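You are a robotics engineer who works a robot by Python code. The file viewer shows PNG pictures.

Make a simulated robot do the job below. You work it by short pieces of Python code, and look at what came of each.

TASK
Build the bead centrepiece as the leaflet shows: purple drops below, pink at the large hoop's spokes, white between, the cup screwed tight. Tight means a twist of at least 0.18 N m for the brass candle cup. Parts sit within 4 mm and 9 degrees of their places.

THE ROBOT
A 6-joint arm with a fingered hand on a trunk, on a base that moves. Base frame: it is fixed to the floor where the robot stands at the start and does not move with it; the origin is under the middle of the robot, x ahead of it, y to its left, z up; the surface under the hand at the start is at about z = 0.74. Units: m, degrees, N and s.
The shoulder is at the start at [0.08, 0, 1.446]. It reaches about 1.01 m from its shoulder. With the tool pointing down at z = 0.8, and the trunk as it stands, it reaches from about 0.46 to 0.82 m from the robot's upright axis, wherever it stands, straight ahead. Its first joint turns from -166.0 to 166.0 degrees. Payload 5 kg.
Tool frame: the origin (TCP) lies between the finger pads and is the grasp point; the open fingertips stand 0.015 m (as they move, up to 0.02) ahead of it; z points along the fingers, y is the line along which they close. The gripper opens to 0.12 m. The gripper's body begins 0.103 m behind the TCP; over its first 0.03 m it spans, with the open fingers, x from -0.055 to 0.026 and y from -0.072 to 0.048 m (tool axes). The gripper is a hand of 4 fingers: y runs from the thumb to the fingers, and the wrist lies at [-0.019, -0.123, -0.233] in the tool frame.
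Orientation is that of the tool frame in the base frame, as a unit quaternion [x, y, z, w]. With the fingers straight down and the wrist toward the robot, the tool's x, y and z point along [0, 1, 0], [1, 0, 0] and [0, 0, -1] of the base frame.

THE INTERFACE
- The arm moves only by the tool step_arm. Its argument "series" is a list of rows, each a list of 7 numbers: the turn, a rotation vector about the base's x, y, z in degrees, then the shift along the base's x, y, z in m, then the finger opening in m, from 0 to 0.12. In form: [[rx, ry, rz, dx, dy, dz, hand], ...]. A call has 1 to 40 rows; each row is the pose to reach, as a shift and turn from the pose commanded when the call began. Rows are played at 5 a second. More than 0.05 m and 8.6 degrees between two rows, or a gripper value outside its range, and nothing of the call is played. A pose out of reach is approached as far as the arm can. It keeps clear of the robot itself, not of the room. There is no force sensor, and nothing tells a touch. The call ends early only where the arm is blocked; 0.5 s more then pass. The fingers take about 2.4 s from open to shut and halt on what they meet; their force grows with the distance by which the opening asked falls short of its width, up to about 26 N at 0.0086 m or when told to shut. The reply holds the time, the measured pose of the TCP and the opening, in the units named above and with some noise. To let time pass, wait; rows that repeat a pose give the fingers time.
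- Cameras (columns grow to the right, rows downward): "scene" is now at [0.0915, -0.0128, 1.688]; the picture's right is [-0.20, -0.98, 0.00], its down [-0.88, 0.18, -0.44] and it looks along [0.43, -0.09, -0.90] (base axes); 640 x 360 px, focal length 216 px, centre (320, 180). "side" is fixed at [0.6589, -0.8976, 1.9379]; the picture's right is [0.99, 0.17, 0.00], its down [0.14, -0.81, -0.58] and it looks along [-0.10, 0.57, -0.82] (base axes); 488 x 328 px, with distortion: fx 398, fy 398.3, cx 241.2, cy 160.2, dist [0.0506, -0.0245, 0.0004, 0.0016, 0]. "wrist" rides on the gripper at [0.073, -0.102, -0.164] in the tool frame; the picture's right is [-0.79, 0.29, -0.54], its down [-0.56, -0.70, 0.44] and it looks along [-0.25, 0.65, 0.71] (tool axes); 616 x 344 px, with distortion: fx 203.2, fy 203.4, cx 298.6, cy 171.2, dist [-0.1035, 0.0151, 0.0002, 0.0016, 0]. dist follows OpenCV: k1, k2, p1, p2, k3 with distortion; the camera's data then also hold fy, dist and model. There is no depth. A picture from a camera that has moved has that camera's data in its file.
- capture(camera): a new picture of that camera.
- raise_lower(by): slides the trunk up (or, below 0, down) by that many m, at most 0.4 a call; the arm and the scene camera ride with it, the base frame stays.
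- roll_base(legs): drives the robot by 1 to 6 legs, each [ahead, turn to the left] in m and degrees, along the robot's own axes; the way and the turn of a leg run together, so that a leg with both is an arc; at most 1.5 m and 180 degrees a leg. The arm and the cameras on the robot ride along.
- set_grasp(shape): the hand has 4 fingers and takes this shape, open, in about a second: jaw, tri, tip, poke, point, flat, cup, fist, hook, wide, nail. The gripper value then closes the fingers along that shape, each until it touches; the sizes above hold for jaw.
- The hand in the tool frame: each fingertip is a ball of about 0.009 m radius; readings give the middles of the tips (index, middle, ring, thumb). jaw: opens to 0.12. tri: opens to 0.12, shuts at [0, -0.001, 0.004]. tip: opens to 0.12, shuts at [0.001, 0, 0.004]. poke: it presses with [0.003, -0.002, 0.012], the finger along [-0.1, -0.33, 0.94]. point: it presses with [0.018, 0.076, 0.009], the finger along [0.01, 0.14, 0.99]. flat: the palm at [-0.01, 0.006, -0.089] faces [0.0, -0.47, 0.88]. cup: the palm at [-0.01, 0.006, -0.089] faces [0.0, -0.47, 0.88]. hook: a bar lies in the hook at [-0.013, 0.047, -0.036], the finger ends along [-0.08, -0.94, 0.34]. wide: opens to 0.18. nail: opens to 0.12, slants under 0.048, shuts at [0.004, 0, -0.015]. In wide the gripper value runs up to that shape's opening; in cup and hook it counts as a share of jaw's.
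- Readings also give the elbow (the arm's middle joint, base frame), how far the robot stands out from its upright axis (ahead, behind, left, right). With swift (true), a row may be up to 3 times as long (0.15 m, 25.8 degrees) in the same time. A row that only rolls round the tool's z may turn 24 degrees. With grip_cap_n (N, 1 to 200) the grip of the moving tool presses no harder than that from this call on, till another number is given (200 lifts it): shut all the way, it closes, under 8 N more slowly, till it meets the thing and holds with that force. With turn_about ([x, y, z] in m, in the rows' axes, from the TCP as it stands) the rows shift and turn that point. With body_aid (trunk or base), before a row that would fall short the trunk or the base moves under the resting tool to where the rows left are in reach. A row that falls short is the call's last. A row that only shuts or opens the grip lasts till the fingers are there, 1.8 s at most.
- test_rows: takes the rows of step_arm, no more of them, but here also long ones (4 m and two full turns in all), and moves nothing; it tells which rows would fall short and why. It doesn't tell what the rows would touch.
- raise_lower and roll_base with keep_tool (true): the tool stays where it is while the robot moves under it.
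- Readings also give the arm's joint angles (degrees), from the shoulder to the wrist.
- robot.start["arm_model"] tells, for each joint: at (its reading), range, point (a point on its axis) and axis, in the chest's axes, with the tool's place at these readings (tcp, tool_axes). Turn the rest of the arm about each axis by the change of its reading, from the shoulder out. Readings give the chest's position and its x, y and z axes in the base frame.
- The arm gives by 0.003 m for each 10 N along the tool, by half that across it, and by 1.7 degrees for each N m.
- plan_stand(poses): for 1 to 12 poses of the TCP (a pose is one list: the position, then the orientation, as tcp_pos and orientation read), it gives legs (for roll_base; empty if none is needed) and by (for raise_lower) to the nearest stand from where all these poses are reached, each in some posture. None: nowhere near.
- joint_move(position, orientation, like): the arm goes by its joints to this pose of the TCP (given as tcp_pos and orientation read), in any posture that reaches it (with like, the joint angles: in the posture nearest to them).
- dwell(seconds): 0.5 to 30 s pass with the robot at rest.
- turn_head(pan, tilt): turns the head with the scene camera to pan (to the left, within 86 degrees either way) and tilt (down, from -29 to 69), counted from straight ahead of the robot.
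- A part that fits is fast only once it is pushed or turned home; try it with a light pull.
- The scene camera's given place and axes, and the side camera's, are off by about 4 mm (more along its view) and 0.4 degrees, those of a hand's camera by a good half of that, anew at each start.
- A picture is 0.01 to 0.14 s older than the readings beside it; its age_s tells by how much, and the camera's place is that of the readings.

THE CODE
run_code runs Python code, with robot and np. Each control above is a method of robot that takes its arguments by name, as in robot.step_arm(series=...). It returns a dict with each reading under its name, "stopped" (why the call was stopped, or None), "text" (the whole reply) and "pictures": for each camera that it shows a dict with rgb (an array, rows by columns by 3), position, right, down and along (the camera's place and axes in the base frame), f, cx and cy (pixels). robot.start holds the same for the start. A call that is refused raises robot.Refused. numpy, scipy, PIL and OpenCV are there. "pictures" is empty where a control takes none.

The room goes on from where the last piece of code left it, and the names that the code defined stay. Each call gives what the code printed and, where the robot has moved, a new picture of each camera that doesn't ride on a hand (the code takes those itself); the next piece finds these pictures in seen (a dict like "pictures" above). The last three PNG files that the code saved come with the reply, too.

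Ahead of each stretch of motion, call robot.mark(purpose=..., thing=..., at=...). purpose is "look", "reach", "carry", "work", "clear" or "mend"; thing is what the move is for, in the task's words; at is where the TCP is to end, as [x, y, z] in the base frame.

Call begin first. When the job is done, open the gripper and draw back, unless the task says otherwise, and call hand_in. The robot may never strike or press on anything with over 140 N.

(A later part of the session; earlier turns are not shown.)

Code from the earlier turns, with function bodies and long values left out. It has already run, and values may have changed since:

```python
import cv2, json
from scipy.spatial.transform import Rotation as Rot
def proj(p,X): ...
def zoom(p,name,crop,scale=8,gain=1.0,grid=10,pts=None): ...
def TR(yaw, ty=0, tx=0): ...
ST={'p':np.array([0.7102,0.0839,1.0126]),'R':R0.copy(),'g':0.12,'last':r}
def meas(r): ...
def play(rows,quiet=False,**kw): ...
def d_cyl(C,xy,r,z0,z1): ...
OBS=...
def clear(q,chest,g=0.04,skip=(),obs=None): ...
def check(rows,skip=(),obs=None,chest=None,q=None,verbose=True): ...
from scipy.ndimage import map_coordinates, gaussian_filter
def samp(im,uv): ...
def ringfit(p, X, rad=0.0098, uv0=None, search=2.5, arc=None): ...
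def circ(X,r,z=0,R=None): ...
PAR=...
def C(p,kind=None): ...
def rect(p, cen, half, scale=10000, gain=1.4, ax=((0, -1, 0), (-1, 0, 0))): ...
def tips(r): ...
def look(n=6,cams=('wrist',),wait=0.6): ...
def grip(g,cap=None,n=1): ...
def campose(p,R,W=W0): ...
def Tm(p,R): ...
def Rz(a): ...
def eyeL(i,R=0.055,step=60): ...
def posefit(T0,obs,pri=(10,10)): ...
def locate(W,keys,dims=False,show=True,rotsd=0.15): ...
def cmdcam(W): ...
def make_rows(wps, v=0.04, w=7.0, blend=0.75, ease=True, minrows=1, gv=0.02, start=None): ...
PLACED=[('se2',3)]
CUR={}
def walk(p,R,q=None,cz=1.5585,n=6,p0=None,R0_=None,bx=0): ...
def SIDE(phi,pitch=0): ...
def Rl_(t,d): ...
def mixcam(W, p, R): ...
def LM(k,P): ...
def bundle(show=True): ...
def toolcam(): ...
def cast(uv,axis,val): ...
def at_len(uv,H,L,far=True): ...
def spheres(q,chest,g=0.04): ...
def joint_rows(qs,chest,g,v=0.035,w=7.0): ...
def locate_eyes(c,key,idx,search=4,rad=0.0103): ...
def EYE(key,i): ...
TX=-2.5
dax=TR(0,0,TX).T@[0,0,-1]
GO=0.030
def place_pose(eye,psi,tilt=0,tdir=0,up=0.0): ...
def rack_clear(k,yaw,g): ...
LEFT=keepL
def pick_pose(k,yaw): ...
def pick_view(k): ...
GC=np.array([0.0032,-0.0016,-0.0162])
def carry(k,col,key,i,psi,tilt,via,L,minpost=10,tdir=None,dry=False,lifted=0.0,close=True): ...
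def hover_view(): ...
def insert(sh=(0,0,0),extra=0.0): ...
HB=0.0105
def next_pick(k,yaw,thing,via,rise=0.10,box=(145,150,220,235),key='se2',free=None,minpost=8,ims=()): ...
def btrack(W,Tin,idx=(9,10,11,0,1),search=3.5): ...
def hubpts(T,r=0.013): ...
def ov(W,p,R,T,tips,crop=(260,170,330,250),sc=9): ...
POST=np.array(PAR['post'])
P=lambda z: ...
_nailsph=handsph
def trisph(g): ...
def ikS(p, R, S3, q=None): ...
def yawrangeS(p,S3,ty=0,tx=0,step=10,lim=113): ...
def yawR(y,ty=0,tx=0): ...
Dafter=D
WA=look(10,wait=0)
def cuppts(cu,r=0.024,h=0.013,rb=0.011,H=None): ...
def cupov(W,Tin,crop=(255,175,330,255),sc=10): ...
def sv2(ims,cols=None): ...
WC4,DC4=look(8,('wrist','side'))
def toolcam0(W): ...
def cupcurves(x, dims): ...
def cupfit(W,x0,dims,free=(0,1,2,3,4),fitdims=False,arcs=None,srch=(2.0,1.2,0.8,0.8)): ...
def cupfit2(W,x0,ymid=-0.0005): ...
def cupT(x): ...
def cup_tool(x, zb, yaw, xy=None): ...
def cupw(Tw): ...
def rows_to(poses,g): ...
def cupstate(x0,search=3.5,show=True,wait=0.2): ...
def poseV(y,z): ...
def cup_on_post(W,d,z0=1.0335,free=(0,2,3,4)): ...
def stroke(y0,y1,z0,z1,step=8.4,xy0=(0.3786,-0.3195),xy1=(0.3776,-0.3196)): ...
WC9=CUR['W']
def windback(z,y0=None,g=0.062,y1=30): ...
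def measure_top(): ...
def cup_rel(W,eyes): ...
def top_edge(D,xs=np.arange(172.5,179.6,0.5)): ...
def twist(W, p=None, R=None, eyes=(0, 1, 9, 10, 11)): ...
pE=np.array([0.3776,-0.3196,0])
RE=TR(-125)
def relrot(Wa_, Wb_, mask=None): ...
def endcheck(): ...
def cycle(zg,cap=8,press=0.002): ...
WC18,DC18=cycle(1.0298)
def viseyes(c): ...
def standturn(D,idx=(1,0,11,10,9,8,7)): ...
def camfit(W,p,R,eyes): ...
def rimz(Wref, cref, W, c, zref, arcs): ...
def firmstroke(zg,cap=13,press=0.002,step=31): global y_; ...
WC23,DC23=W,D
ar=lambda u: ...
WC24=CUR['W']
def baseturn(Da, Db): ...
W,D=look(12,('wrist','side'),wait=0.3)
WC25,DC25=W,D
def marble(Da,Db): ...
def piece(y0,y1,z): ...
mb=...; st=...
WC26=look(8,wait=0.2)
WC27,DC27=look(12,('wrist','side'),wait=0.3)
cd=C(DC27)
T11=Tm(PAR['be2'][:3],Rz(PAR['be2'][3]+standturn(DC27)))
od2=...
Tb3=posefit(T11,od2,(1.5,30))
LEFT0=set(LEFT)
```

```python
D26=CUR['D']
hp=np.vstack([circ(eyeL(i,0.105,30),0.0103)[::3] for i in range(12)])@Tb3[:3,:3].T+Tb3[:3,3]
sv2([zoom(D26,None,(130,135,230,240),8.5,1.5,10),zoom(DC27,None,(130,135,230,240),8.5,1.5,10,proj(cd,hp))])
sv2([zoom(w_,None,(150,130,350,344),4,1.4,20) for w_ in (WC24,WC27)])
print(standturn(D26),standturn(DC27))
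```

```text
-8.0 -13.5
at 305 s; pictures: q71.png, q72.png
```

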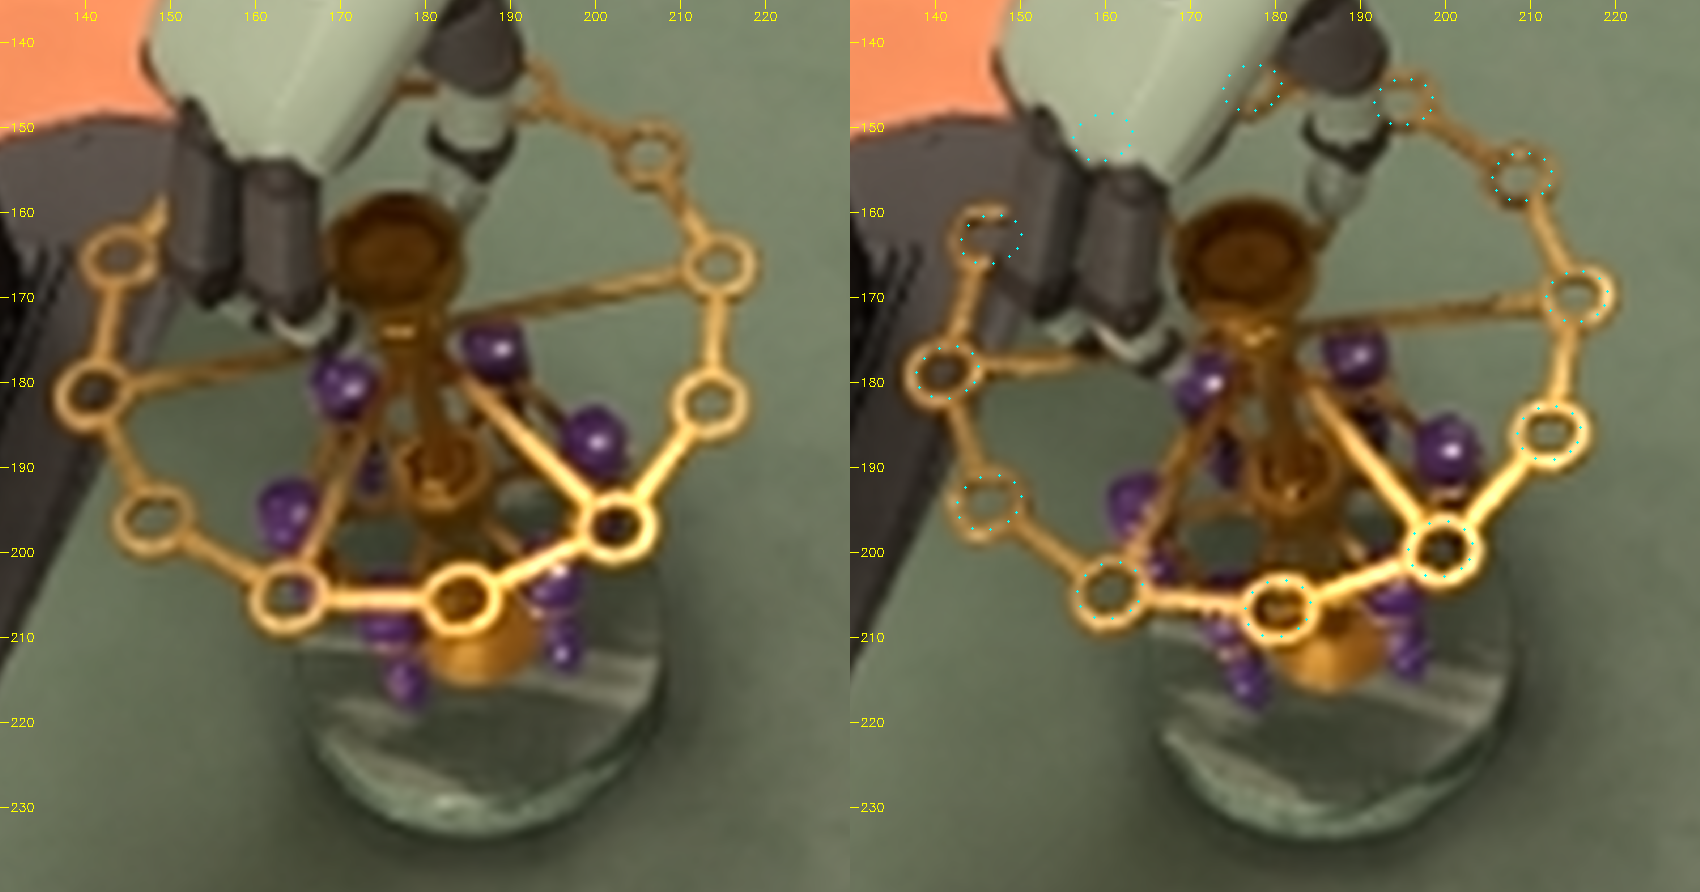

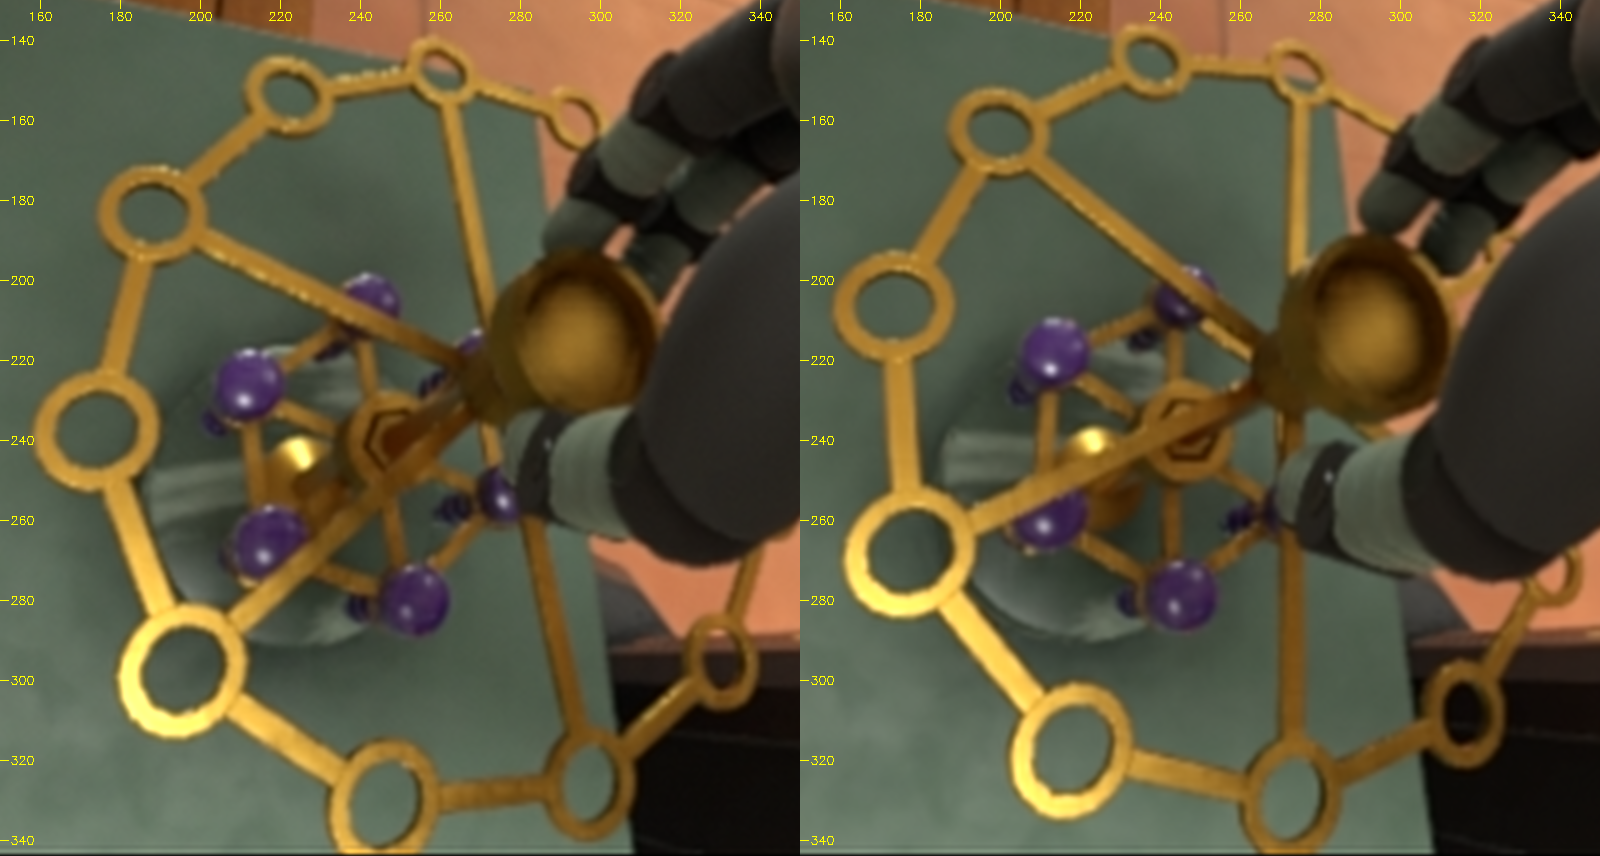

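```python
W,D=look(12,('wrist','side'),wait=0.5);WC28,DC28=W,D;cd=C(D)
cw=C(campose(ST['p']+np.array([-0.7,-0.5,0.8])*1e-3,ST['R'],W))
dw={11:(998,132),10:(1150,62),9:(1297,71),0:(894,307),1:(910,555),2:(1070,750),3:(1290,793),4:(1463,713)}
T0=Tm([0.378,-0.321,0.983],Rz(-12.6))
ow=[]
for i,(u,v) in dw.items():
    uv=np.array([(u-800)/4+150,v/4+130]);X=T0[:3,:3]@eyeL(i,0.105,30)+T0[:3,3]
    ow.append((cw,eyeL(i,0.105,30),ringfit(cw,X,0.0103,uv,1.5) if uv[1]<322 else uv,0.3))
od=[(cd,eyeL(i,0.105,30),ringfit(cd,Tb3[:3,:3]@eyeL(i,0.105,30)+Tb3[:3,3],0.0103,None,1.2),0.15) for i in (3,2,1,0,11,10,9,8,7)]
Ta=posefit(T0,ow,(5,30));Tb=posefit(T0,od,(5,30));Tc=posefit(T0,ow+od,(5,30))
for (cc,l,u,s) in od: print((proj(cc,Tb[:3,:3]@l+Tb[:3,3])[0]-u).round(2),end=' ')
c24=camfit(WC24,pE+[0,0,1.026],RE,[0,1,9,10,11])
ims=[]
for w_,cc,ctr in ((WC24,c24,POST),(W,cw,Tc[:2,3])):
    q=dict(cc);q['f32']=w_['f32']
    ims+=[rect(q,np.r_[ctr,0.762],0.075,4000,1.8),rect(q,np.r_[ctr,0.879],0.075,4000,1.5),rect(q,np.r_[ctr,0.897],0.02,15000,1.8)]
sv2(ims,3)
```

```text
pose [ 0.3797 -0.3232  0.9836] [ -0.332    0.2511 -12.2366] rms 1.09 sd [0.13 0.13 0.31 0.2  0.34 0.08]
pose [ 0.3786 -0.322   0.9811] [ -1.1822  -0.0978 -11.5003] rms 1.54 sd [0.45 0.94 1.55 0.26 0.28 0.12]
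pose [ 0.3796 -0.3232  0.9833] [ -0.7077  -0.4115 -11.9756] rms 1.73 sd [0.1  0.1  0.23 0.14 0.18 0.06]
[ 0.61 -0.28] [-0.17  0.09] [-0.29  0.24] [-0.15 -0.02] [-0.06 -0.14] [ 0.4  -0.13] [0.07 0.02] [-0.18  0.08] [-0.23  0.13]
at 305 s; pictures: q73.png
```

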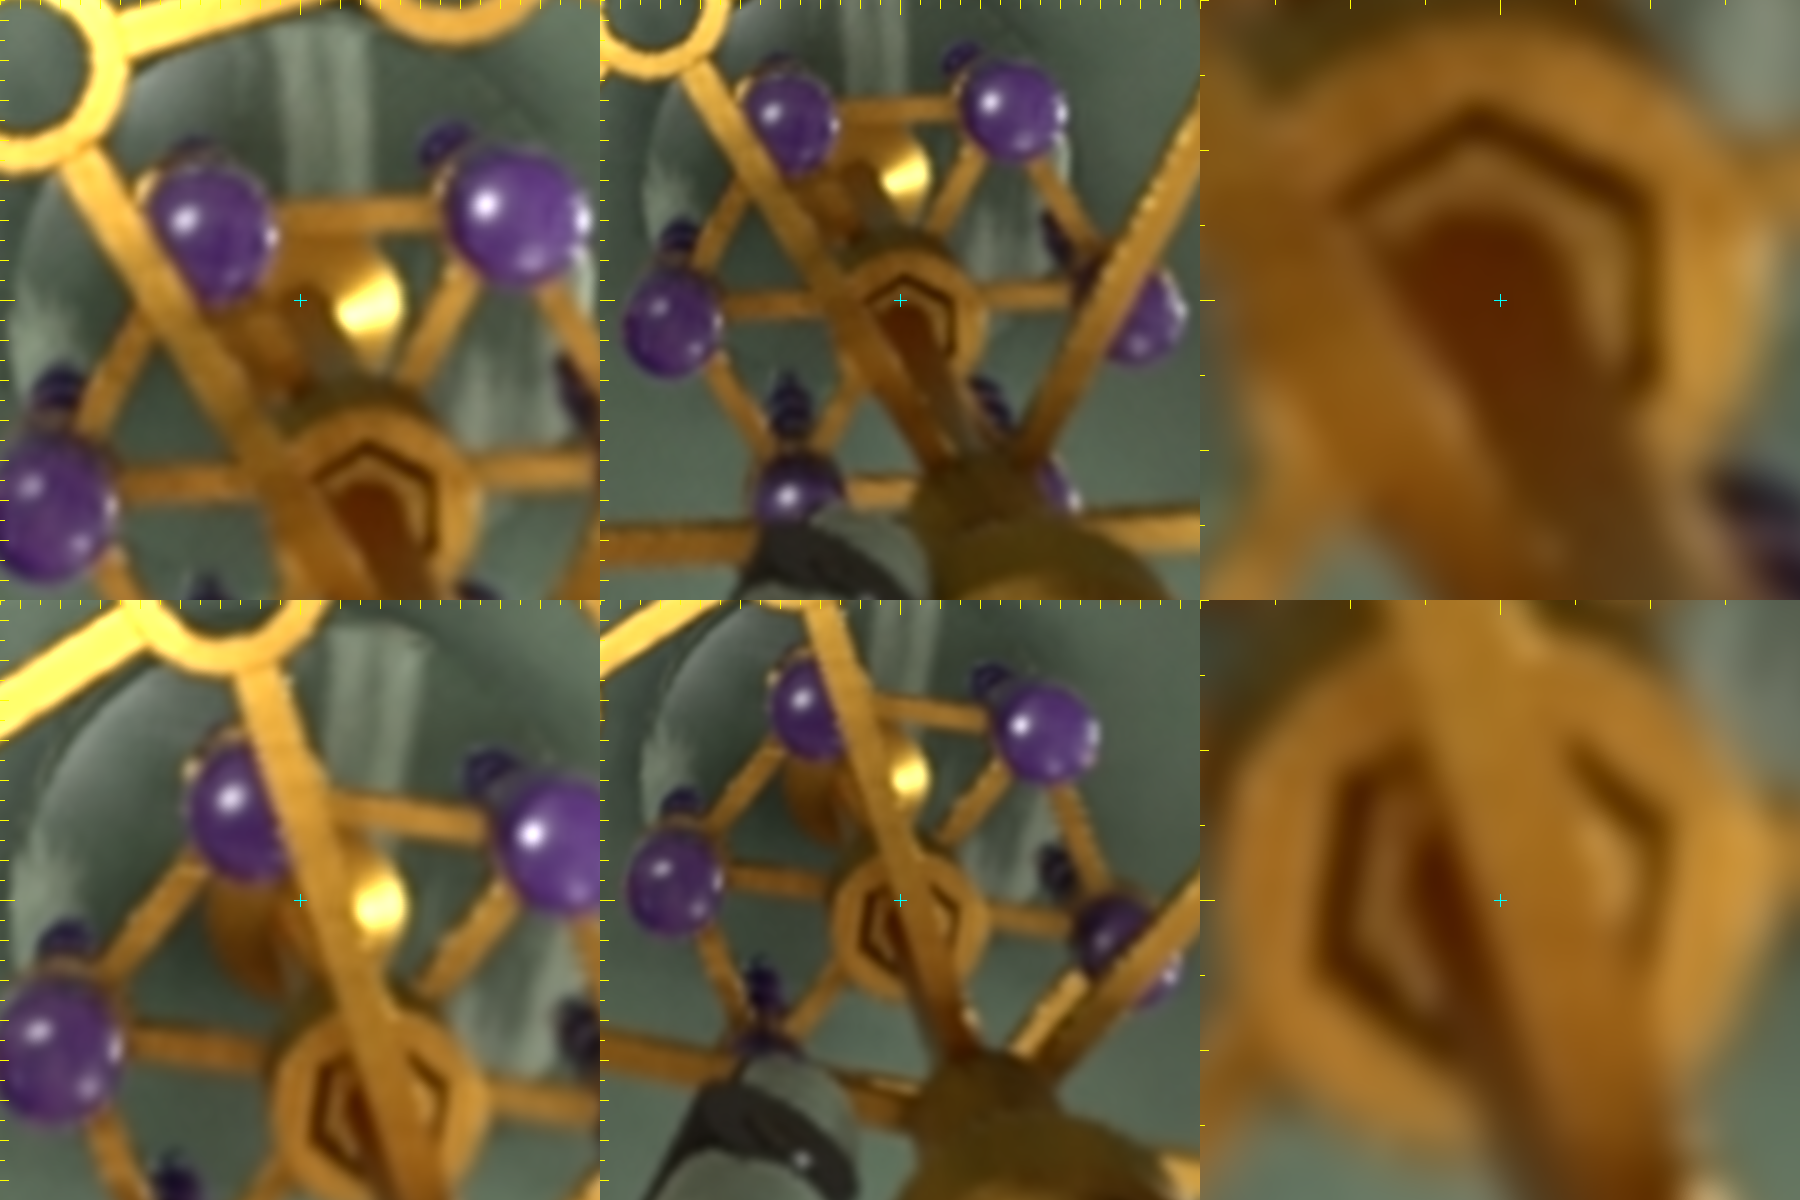

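```python
def marble2(Pa,ca,ctra,Pb,cb,ctrb,s1=0.6,s2=3.0,z=0.762):
    def prep(p):
        f=p['f32']+6;m=((f[...,1]/f[...,0]>0.97)&(f[...,1]/f[...,2]>0.98)).astype(np.uint8);m=cv2.erode(m,np.ones((3,3),np.uint8)).astype(float)
        g=np.log(f.mean(-1));nb=lambda s:gaussian_filter(g*m,s)/(gaussian_filter(m,s)+1e-6);return nb(s1)-nb(s2),m
    (fa,ma),(fb,mb)=prep(Pa),prep(Pb)
    g=np.arange(-0.063,0.064,0.0015);X,Y=np.meshgrid(g,g);P=np.c_[X.ravel(),Y.ravel(),0*X.ravel()];rr=np.hypot(P[:,0],P[:,1]);P=P[(rr<0.062)&(rr>0.022)]
    ua=proj(ca,P+np.r_[ctra,z]);A=samp(fa,ua);MA=samp(ma,ua)>0.95
    def sc(x):
        u=proj(cb,P@Rz(x[0]).T+np.r_[ctrb+x[1:]*1e-3,z]);k=MA&(samp(mb,u)>0.95);return -np.corrcoef(A[k],samp(fb,u)[k])[0,1]
    from scipy.optimize import minimize
    o=min((minimize(sc,[t,0,0],method='Nelder-Mead',options=dict(initial_simplex=[[t,0,0],[t+2,0,0],[t,1.5,0],[t,0,1.5]],xatol=0.03,fatol=1e-4)) for t in (-5,-9,-12)),key=lambda o:o.fun);return o.x.round(2),round(-o.fun,3)
print('side',marble2(DC23,C(DC23),POST,DC28,C(DC28),POST),marble2(Dafter,C(Dafter),POST,DC28,C(DC28),POST))
print('wrist',marble2(WC24,c24,POST,WC28,cw,POST,0.7,5))
print('wrist bg',relrot(WC24,WC28)[0],relrot(WC9,WC28)[0])
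```

```text
side (array([-10.65,   0.95,  -3.6 ]), np.float64(0.945)) (array([-10.52,   1.16,  -4.2 ]), np.float64(0.846))
wrist (array([-11.55,   2.26,  -5.78]), np.float64(0.905))
wrist bg [ 0.32  0.03 -0.24] [0.33 0.29 0.2 ]
at 305 s; pictures: none, as the robot has not moved
```

```python
POST[:]=[0.3792,-0.3229];PAR['post']=POST.copy()
PAR['be2']=np.array([0.3792,-0.3229,0.9836,-11.9,0.105]);PAR['se2']=np.array([0.379,-0.3232,0.879,22.5,0.055])
OBS['cup']=lambda C_:np.minimum(d_cyl(C_,POST,0.0237,1.019,1.0315),d_cyl(C_,POST,0.013,0.98,1.02))
def d_hoop2(C_):
    b=PAR['be2'];v=C_[:,:2]-b[:2];rr=np.hypot(v[:,0],v[:,1]);th=np.degrees(np.arctan2(v[:,1],v[:,0]))-b[3];dz=np.maximum(np.abs(C_[:,2]-b[2])-0.0017,0)
    E=np.array([LM(('be2',i),PAR)[:2] for i in range(12)]);de=np.linalg.norm(C_[:,None,:2]-E[None],axis=2).min(1)
    d_eye=np.maximum(np.abs(de-0.0103)-0.0022,0);d_rim=np.where(de>0.0103,np.maximum(np.abs(rr-0.103)-0.003,0),1)
    d_sp=np.where(rr<0.095,np.maximum(np.abs(rr*np.sin(np.radians((th%60)-30)))-0.002,0),1)
    return np.hypot(np.minimum.reduce([d_eye,d_rim,d_sp]),dz)
OBS['hoop2']=d_hoop2
handsph=trisph
k=(0,5);pg,Rg=pick_pose(k,-48);p0=ST['p'].copy();R0_=ST['R'].copy()
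wps=[(p0+[0,0,0.035],R0_,0.064,0.015),(p0+[0.03,0.008,0.052],TR(-112),0.07),(np.array([0.53,-0.285,1.05]),TR(-70,0,-1.5),0.09),(pg+[0,0,0.085],Rg,0.10)]
rows=make_rows(wps,w=8,blend=1.2,start=0.06);e,b=check(rows)
t=robot.test_rows(series=rows);assert 'every row' in t['text'] and b['cup'][0]>=3,t['text']
robot.mark(purpose='reach',thing='pink drop',at=np.round(pg,4).tolist())
r=play(rows)
r=robot.set_grasp(shape='nail');ST['last']=r;ST['g']=0.12;handsph=_nailsph
W,D=look(10,('wrist','side'),wait=0.3);c=cmdcam(W);cd=C(D);Wr1=W;Dr1=D
keys=[q for q in LEFT if proj(c,LM(('h',)+q,PAR))[0][0]<285];print(keys)
x,_=locate(campose(ST['p'],ST['R'],W),keys)
T0=Tm(PAR['be2'][:3],Rz(PAR['be2'][3]))
od=[(cd,eyeL(i,0.105,30),ringfit(cd,T0[:3,:3]@eyeL(i,0.105,30)+T0[:3,3],0.0103,None,1.2),0.15) for i in (0,11,10,9,8,7,6,5,4,3)]
Tb=posefit(T0,od,(1.5,30))
for (cc,l,u,s) in od: print((proj(cc,Tb[:3,:3]@l+Tb[:3,3])[0]-u).round(2),end=' ')
hp=np.vstack([circ(eyeL(i,0.105,30),0.0103)[::3] for i in range(12)])@Tb[:3,:3].T+Tb[:3,3]
sv2([zoom(W,None,(130,100,400,344),3.4,1.4,20,proj(c,np.vstack([circ(LM(('h',)+q,PAR),0.0117)[::3] for q in LEFT]))),zoom(D,None,(130,135,230,240),8,1.5,10,proj(cd,hp))])
```

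```text
rows 15 ik 1.72 {'post': (27, 'indextip', 0), 'rack': (51, 'thumbtip', 14), 'wall': (170, 'index', 14), 'leaflet': (233, 'cam', 14), 'table': (183, 'thumbtip', 14), 'heads': (121, 'indextip', 0), 'hoop1': (134, 'indextip', 0), 'base': (213, 'thumbtip', 14), 'hoop2': (31, 'indextip', 0), 'candle': (613, 'cam', 14), 'cup': (6, 'indextip', 0)} qmin [  24.    6.   83.  -42. -115.   28.] qmax [ 31.  13. 114. -18. -60.  78.]
t 308.4 n 15 p [ 0.612  -0.2746  0.9375] err mm [-1.7 -1.5  0.8] rot [ 0.13 -0.22  0.1 ] w 0.1019 tips [0.0122, 0.0591, 0.0048] [0.0002, -0.06, 0.0047] chest 1.5568 q [23.7, 12.4, 0.0, 83.5, -17.2, -60.0, 28.0]
[(0, 1), (1, 2), (0, 4), (2, 1), (1, 5), (2, 0), (2, 3), (0, 2), (0, 5), (2, 2), (1, 0), (2, 5)]
n 10 true-cam [-0.84 -0.75  1.28  0.15 -0.04 -0.05] rms 0.14
pose [ 0.3795 -0.3229  0.9838] [ -0.1144  -0.3338 -12.0034] rms 0.84 sd [0.35 0.62 1.05 0.21 0.24 0.09]
[-0.1  -0.08] [-0.15 -0.02] [0.35 0.03] [-0.07  0.07] [-0.11  0.04] [-0.1  -0.09] [0.13 0.08] [ 0.13 -0.21] [-0.05  0.15] [-0.04  0.02]
at 309 s; pictures: scene, side, q74.png
```

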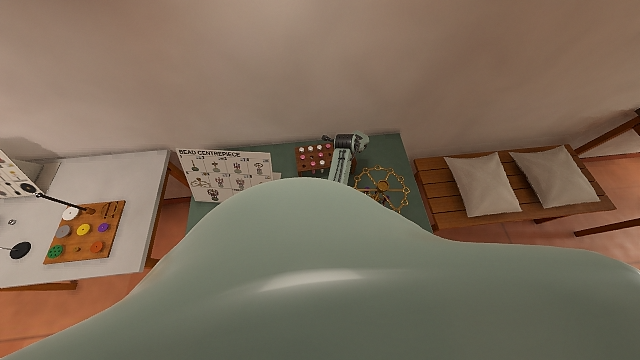

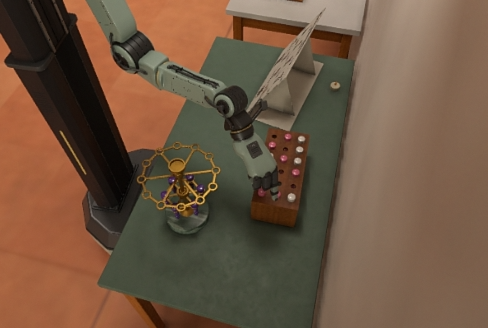

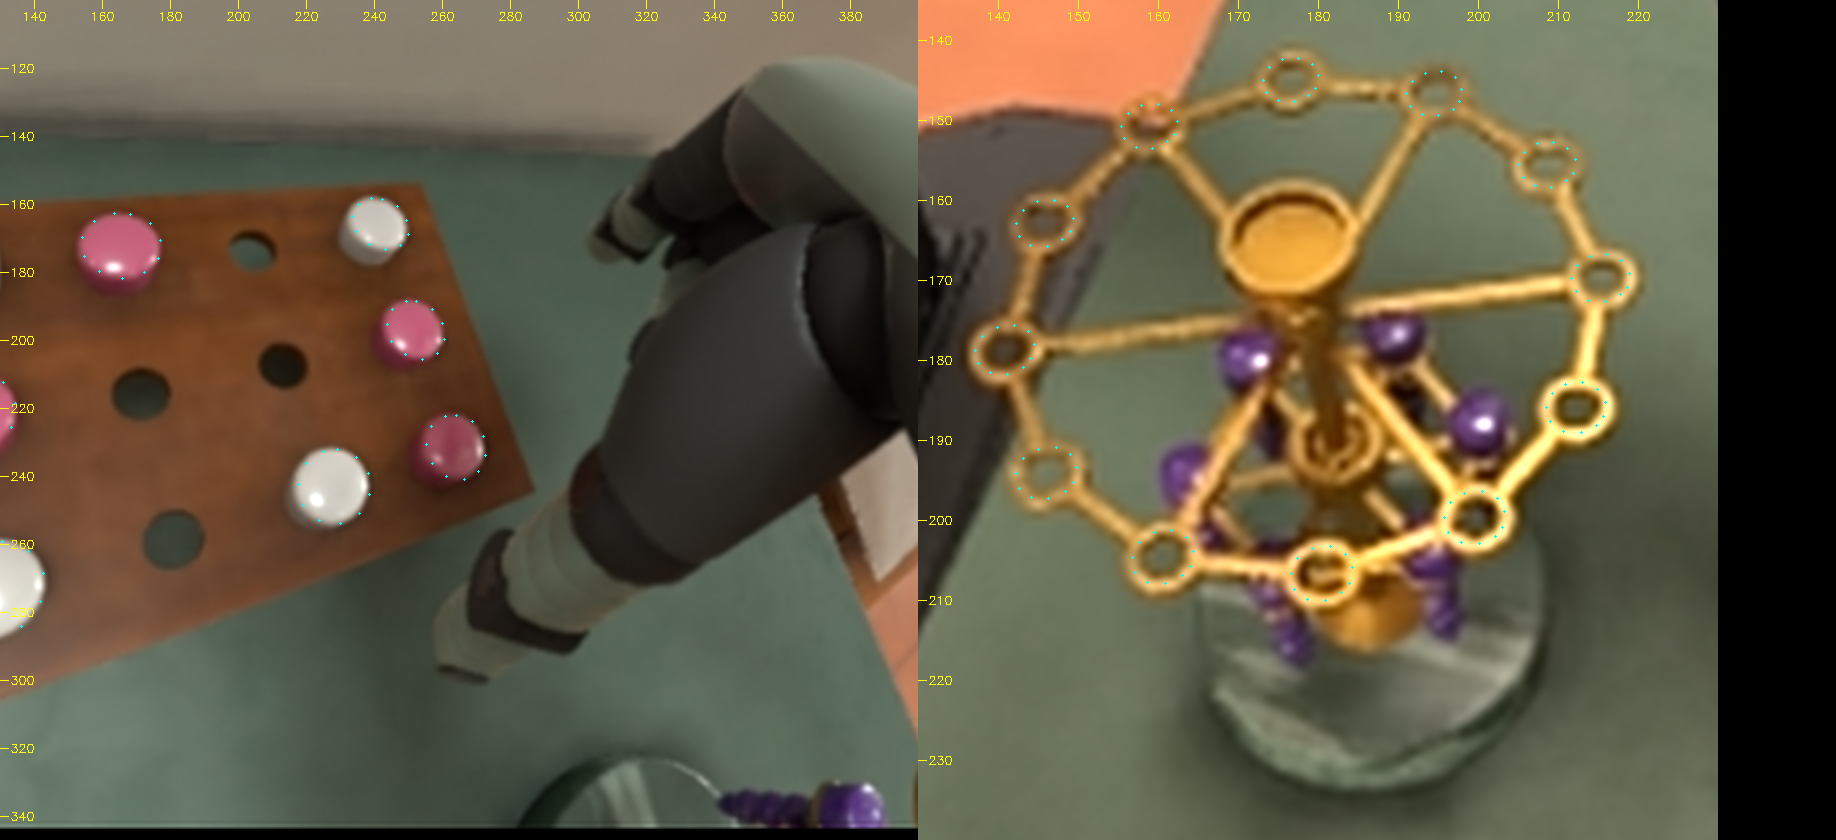

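```python
PAR['be2']=np.array([0.3795,-0.3229,0.9837,-12.0,0.105])
ST['p']=ST['p']+np.array([-0.9,-0.6,1.0])*1e-3
wps=[(pg+[0,0,0.05],Rg,0.06),(pg+[0,0,0.022],Rg,GO,0.02),(pg,Rg,GO,0.011)]
rows=make_rows(wps,blend=0.5,gv=0.014,start=0.12);print([round(l[6],3) for l in rows],[round(l[5],3) for l in rows])
robot.mark(purpose='reach',thing='pink drop',at=np.round(pg,4).tolist())
r=play(rows)
im=pick_view(k)
cc=C(WC4);pts=np.vstack([[np.r_[LM(('h',)+q,PAR)[:2],z] for z in (0.787,0.777,0.767,0.757,0.747)] for q in ((0,1),(0,2),(0,4))])
cA=C(WA);sv2([im,zoom(WC4,None,(225,105,285,175),8.5,1.7,10,proj(cc,pts)),zoom(WA,None,(255,265,315,340),8,1.7,10,proj(cA,pts))])
```

```text
[0.115, 0.103, 0.089, 0.075, 0.061, 0.047, 0.033, 0.03, 0.03, 0.03] [-0.003, -0.01, -0.019, -0.027, -0.036, -0.048, -0.061, -0.072, -0.082, -0.086]
t 311.8 n 10 p [ 0.613  -0.2733  0.8509] err mm [-0.7 -0.2 -0.8] rot [ 0.28 -0.29 -0.01] w 0.0275 tips [0.0051, 0.0174, -0.0172] [0.0026, -0.0243, -0.0183] chest 1.5568 q [23.7, 14.5, 0.0, 66.0, -21.1, -45.5, 34.5]
n 6 true-cam [ 0.29 -0.82 -0.03  0.24  0.04  0.04] rms 0.18
at 312 s; pictures: scene, side, q75.png
```

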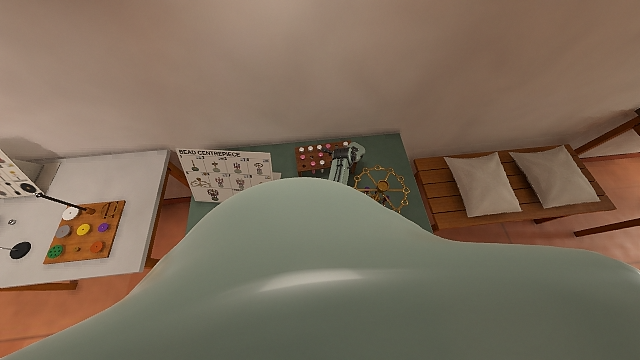

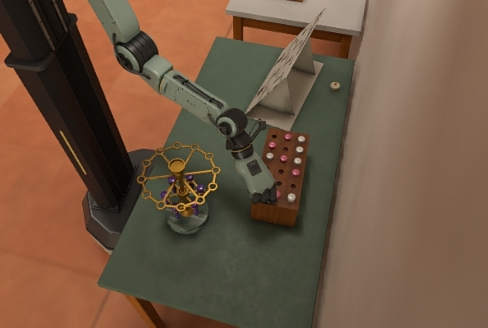

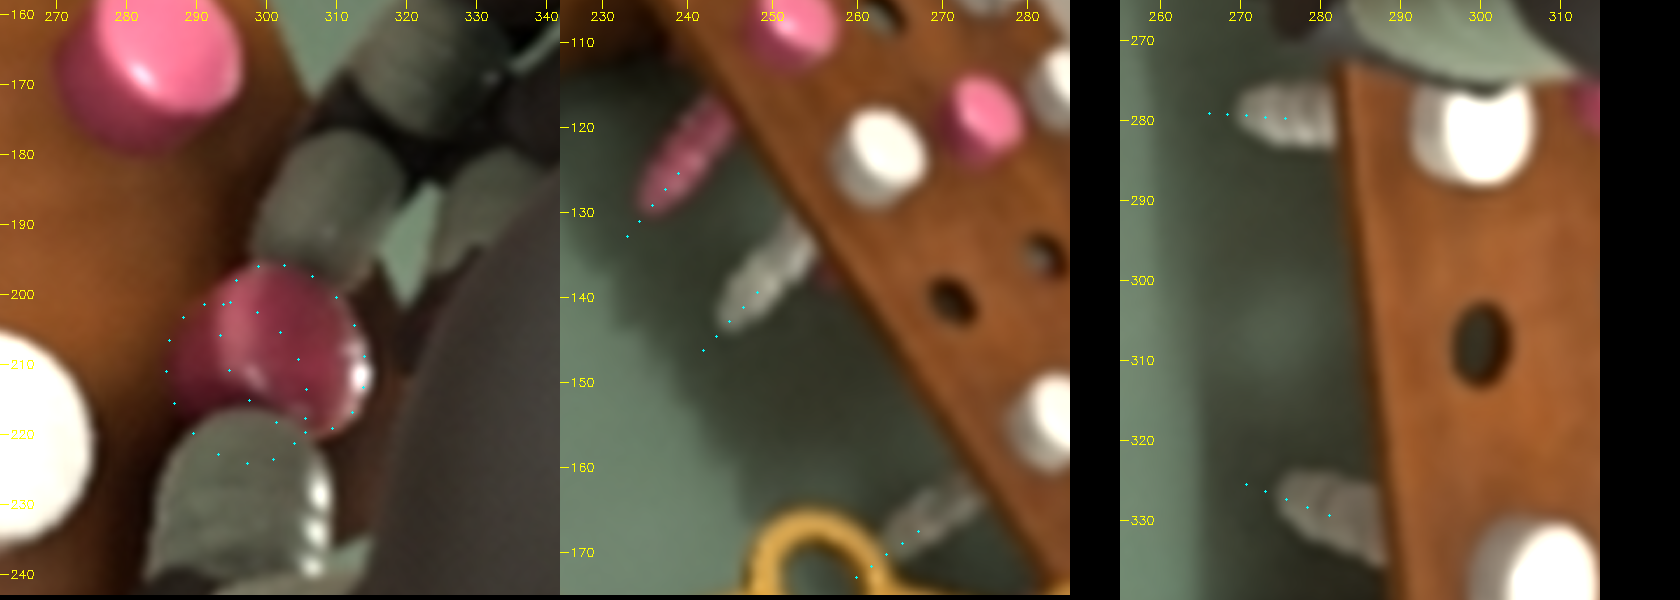

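```python
OBS['post']=lambda C_:np.minimum.reduce([d_cyl(C_,POST,0.0102,0.74,0.984),d_cyl(C_,POST,0.0237,1.019,1.0315),d_cyl(C_,POST,0.013,0.98,1.02)])
OBS.pop('cup',None)
LL=0.106
via=lambda ph,ax:[(0.565,-0.295,1.07,0.2),(0.49,-0.35,1.098,0.5),(0.38,-0.385,1.098,0.8),(ph[0]+0.012,ph[1]-0.006,ph[2]+0.011,1.0)]
carry(k,'pink','be2',7,-55,0,via,LL,minpost=18)
```

```text
rows 19 ik 0.0 {'post': (23, 'drop', 14), 'rack': (-32, 'drop', 0), 'wall': (183, 'index', 0), 'leaflet': (213, 'cam', 0), 'table': (33, 'drop', 0), 'heads': (112, 'drop', 18), 'hoop1': (124, 'drop', 18), 'base': (166, 'drop', 0), 'hoop2': (18, 'drop', 18), 'candle': (571, 'cam', 0)} qmin [ 24.  -8.  67. -21. -88. -11.] qmax [ 68.  14. 133.   8. -46.  34.]
grip 0.0212
t 316.9 n 19 p [ 0.2781 -0.3579  1.0826] err mm [-0.2  1.2 -1.7] rot [-0.05 -0.3   0.42] w 0.0175 tips [0.0038, 0.0172, -0.0128] [0.0029, -0.0203, -0.0169] chest 1.5568 q [68.3, -8.5, 0.0, 133.0, 8.9, -85.6, -11.2]
[[0.4, 13.6], [0.6, 12.8], [0.6, 12.9], [0.3, 9.0]] [-1.   -0.03 -0.  ] 1.3
[[-1.1, 20.2], [-1.5, 18.4], [-2.2, 16.2], [-2.3, 11.0]] [0.82 0.57 0.  ] -4.6
at 317 s; pictures: scene, side, q76.png
```

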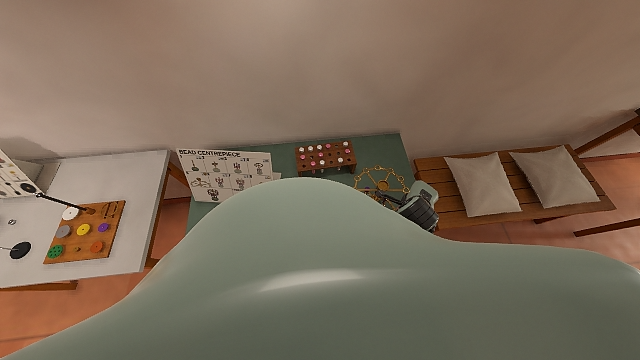

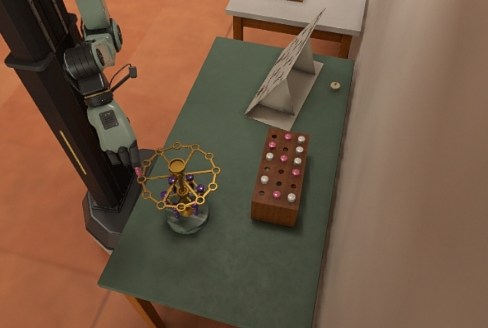

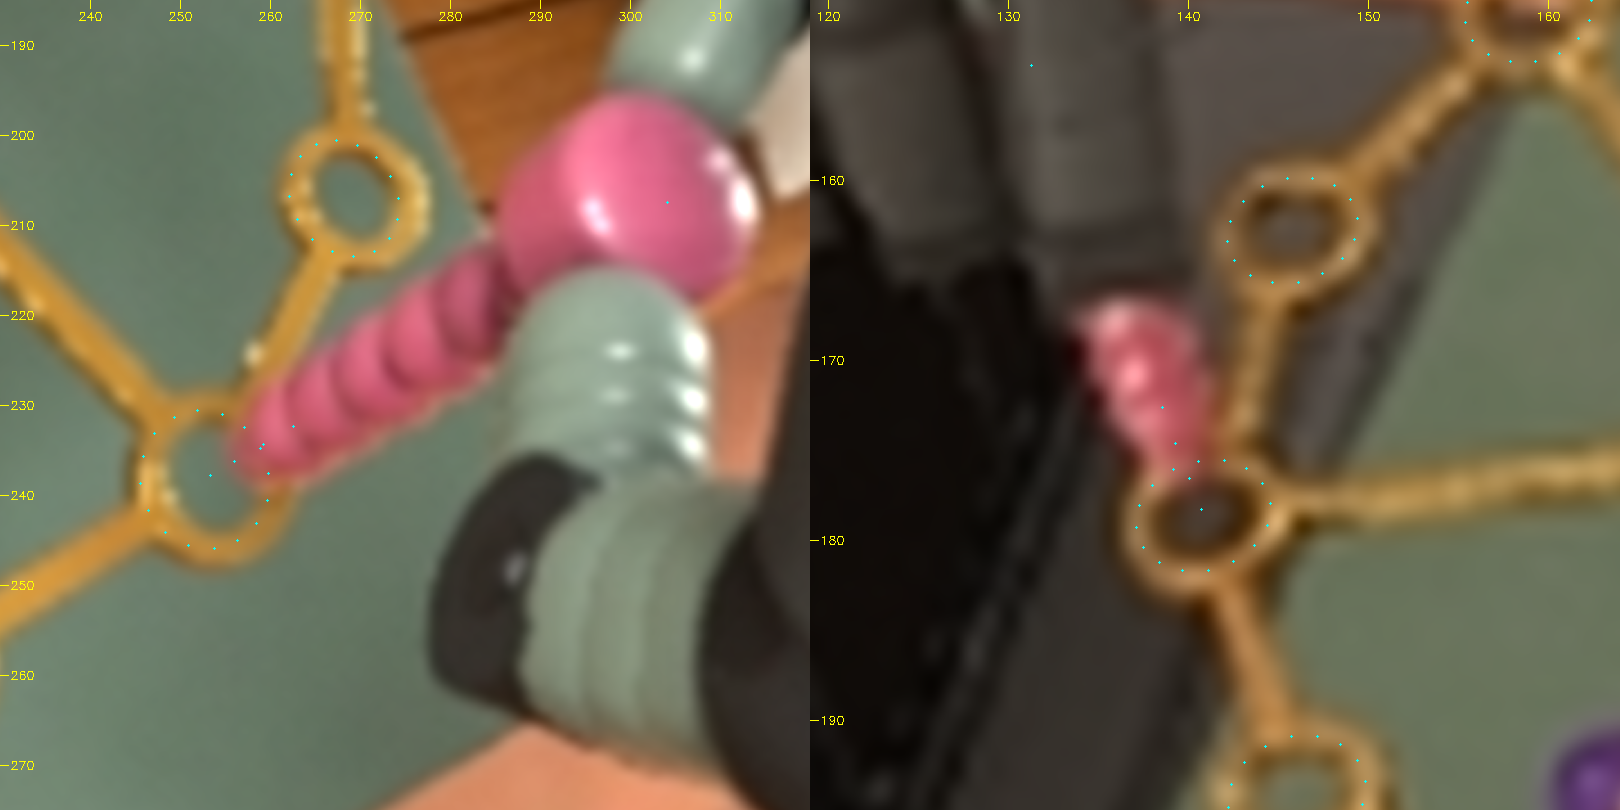

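```python
BOX=(130,135,230,240)
im=insert((0.3,-0.3,0))
k=(0,1)
next_pick(k,-15,'pink drop',[(0.33,-0.29,1.055,0.15),(0.50,-0.16,1.03,0.65)],rise=0.055,box=BOX,key='be2',free=[0,1,10,9,8,6,5,4],minpost=12,ims=[im])
```

```text
t 319.2 n 10 p [ 0.2772 -0.3583  0.9796] err mm [-1.4  1.1 -1.2] rot [ 0.06 -0.27  0.17] w 0.0175 tips [0.0038, 0.0172, -0.0128] [0.0029, -0.0203, -0.0169] chest 1.5568 q [68.3, -13.4, 0.0, 119.0, 9.6, -67.1, -14.3]
head change 0.01 err 2.2
rows 20 ik 0.0 {'post': (29, 'indextip', 4), 'rack': (-15, 'indextip', 19), 'wall': (182, 'index', 15), 'leaflet': (109, 'cam', 19), 'table': (119, 'thumbtip', 19), 'heads': (1, 'thumbtip', 0), 'hoop1': (115, 'indextip', 0), 'base': (231, 'indextip', 0), 'hoop2': (9, 'indextip', 0), 'candle': (464, 'index', 19)} qmin [ 10. -15.  77.  -5. -79. -13.] qmax [ 68.   6. 133.   9. -44.   8.]
t 325.0 n 20 p [ 0.6228 -0.0883  0.8526] err mm [-1.5  0.6  0.9] rot [ 0.15 -0.14 -0.2 ] w 0.0305 tips [0.0033, 0.0237, -0.0155] [0.0023, -0.0254, -0.0168] chest 1.5579 q [10.0, 6.4, 0.0, 76.9, -4.5, -44.1, 7.3]
hoop moved [-0.01  0.16  0.06] res [-0.05  0.02 -0.09  0.    0.5   0.11  0.03  0.11 -0.13 -0.23  0.07  0.06  0.1  -0.34 -0.14  0.02]
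at 325 s; pictures: scene, side, q77.png
```

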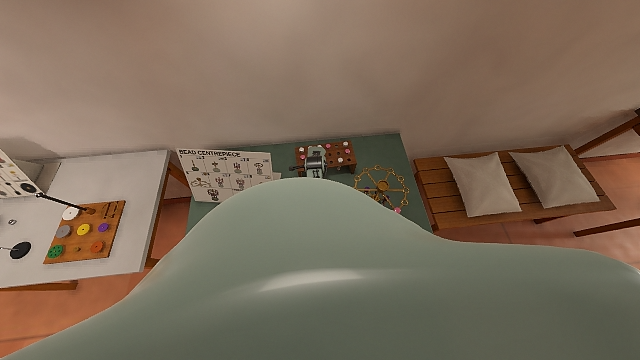

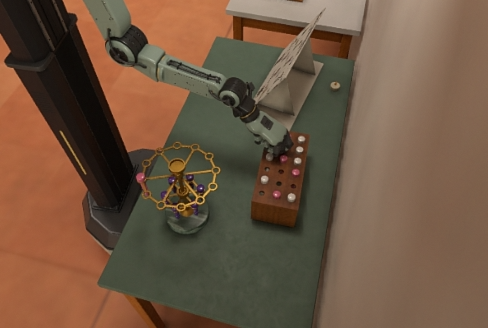

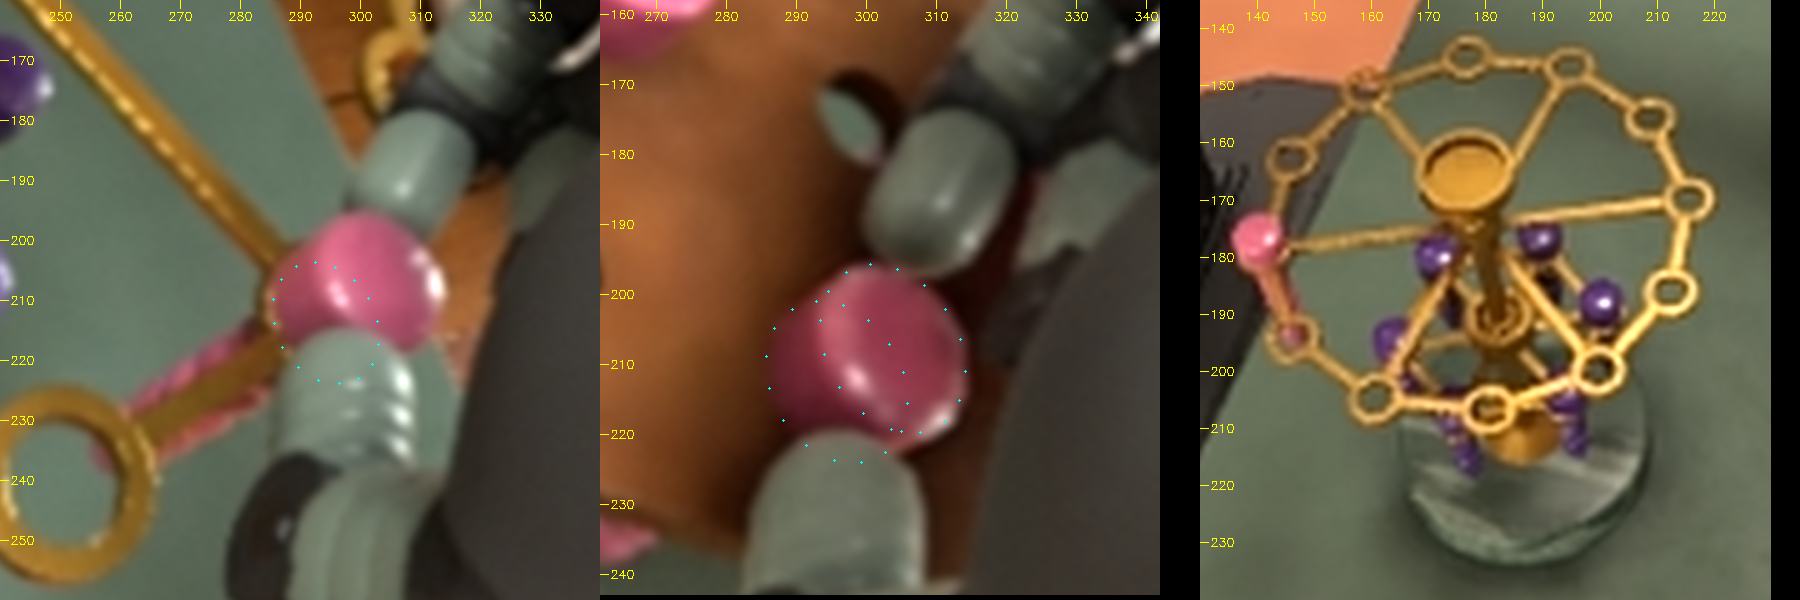

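```python
via=lambda ph,ax:[(0.55,-0.125,1.05,0.25),(0.45,-0.175,1.09,0.6),(ph[0]+0.016,ph[1]+0.008,ph[2]+0.009,1.0)]
carry(k,'pink','be2',5,-32,0,via,LL,minpost=18)
```

```text
rows 18 ik 0.0 {'post': (68, 'drop', 15), 'rack': (-32, 'drop', 0), 'wall': (183, 'index', 0), 'leaflet': (110, 'cam', 0), 'table': (33, 'drop', 0), 'heads': (87, 'drop', 17), 'hoop1': (124, 'drop', 17), 'base': (239, 'drop', 17), 'hoop2': (18, 'drop', 17), 'candle': (462, 'drop', 0)} qmin [ 10. -17.  77.  -4. -89. -26.] qmax [ 64.   7. 141.  20. -45.   7.]
grip 0.0203
t 329.9 n 18 p [ 0.3003 -0.2556  1.0834] err mm [-1.4  0.9 -0.9] rot [ 0.39 -0.22  0.32] w 0.0178 tips [0.0045, 0.017, -0.0152] [0.0028, -0.0195, -0.0166] chest 1.5573 q [64.5, -16.8, 0.0, 140.0, 20.5, -88.8, -26.6]
[[0.6, 13.6], [1.0, 14.4], [-1.0, 15.6], [-3.5, 16.2]] [-0.91 -0.41 -0.  ] 7.1
[[2.2, 11.1], [2.5, 10.9], [2.3, 10.1], [2.2, 7.9]] [0.88 0.48 0.  ] -5.5
at 330 s; pictures: scene, side, q78.png
```

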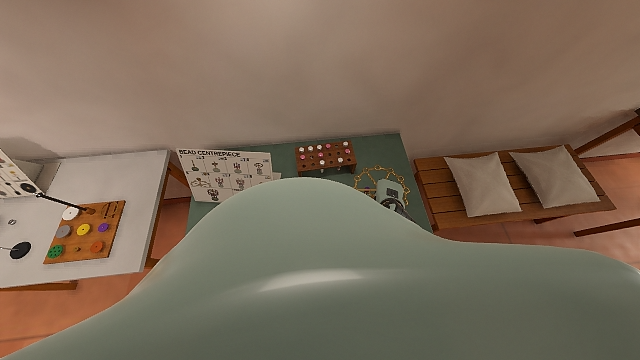

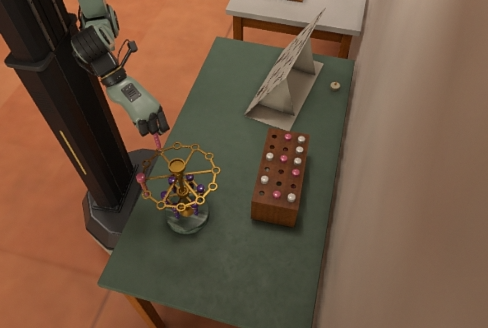

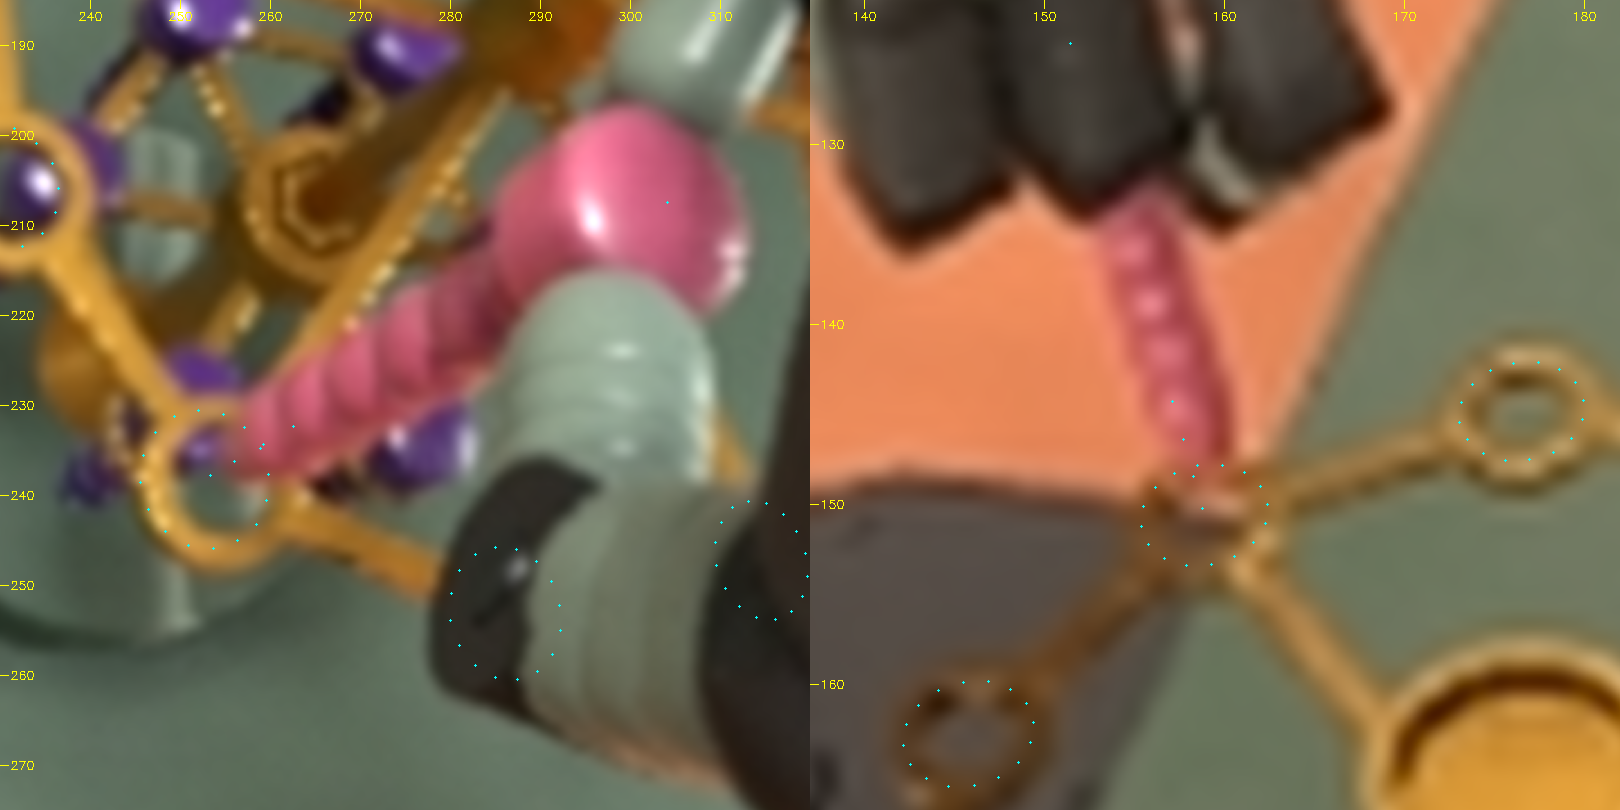

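```python
im=insert((-1.3,-1.0,0))
k=(1,2)
next_pick(k,-85,'pink drop',[(0.36,-0.225,1.045,0.15),(0.54,-0.165,1.01,0.65)],rise=0.05,box=BOX,key='be2',free=[0,1,9,3,6,4,11],minpost=12,ims=[im])
```

```text
t 332.2 n 10 p [ 0.2999 -0.2564  0.9807] err mm [-0.5  1.1 -0.1] rot [ 0.5  -0.17  0.06] w 0.0179 tips [0.0045, 0.017, -0.0152] [0.0028, -0.0195, -0.0166] chest 1.5573 q [64.7, -21.5, 0.0, 125.2, 21.7, -70.7, -33.9]
head change 0.021 err 1.2
rows 18 ik 0.0 {'post': (21, 'index', 0), 'rack': (-15, 'thumbtip', 17), 'wall': (129, 'cam', 14), 'leaflet': (67, 'wrist', 17), 'table': (119, 'thumbtip', 17), 'heads': (2, 'thumbtip', 0), 'hoop1': (112, 'indextip', 0), 'base': (229, 'indextip', 0), 'hoop2': (9, 'indextip', 0), 'candle': (427, 'cam', 17)} qmin [  1. -21.  38. -42. -88. -33.] qmax [ 64.  32. 134.  21. -71.  99.]
Traceback (most recent call last):
  File "code151", line 3, in <module>
    next_pick(k,-85,'pink drop',[(0.36,-0.225,1.045,0.15),(0.54,-0.165,1.01,0.65)],rise=0.05,box=BOX,key='be2',free=[0,1,9,3,6,4,11],minpost=12,ims=[im])
    ~~~~~~~~~^^^^^^^^^^^^^^^^^^^^^^^^^^^^^^^^^^^^^^^^^^^^^^^^^^^^^^^^^^^^^^^^^^^^^^^^^^^^^^^^^^^^^^^^^^^^^^^^^^^^^^^^^^^^^^^^^^^^^^^^^^^^^^^^^^^^^^^^^^^^
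  File "code71", line 9, in next_pick
    t=robot.test_rows(series=rows);assert 'every row' in t['text'],t['text']
                                          ^^^^^^^^^^^^^^^^^^^^^^^^
AssertionError: would fall short: row 5, 6, 7, 8, 9, 10, 11, 12, 13, 14, 15, 16, 17, 18 (row 5: the arm would meet the robot's body; short by 0.025 m and 3.0 degrees; another posture of the arm reaches the last pose; with body_aid the robot looks for a place from which the rows are in reach)
fingertips at the last pose, as now bent (base frame): [[0.669, -0.151, 0.866], [0.65, -0.129, 0.917], [0.629, -0.129, 0.926], [0.664, -0.114, 0.867]]
at 332 s; pictures: scene, side
```

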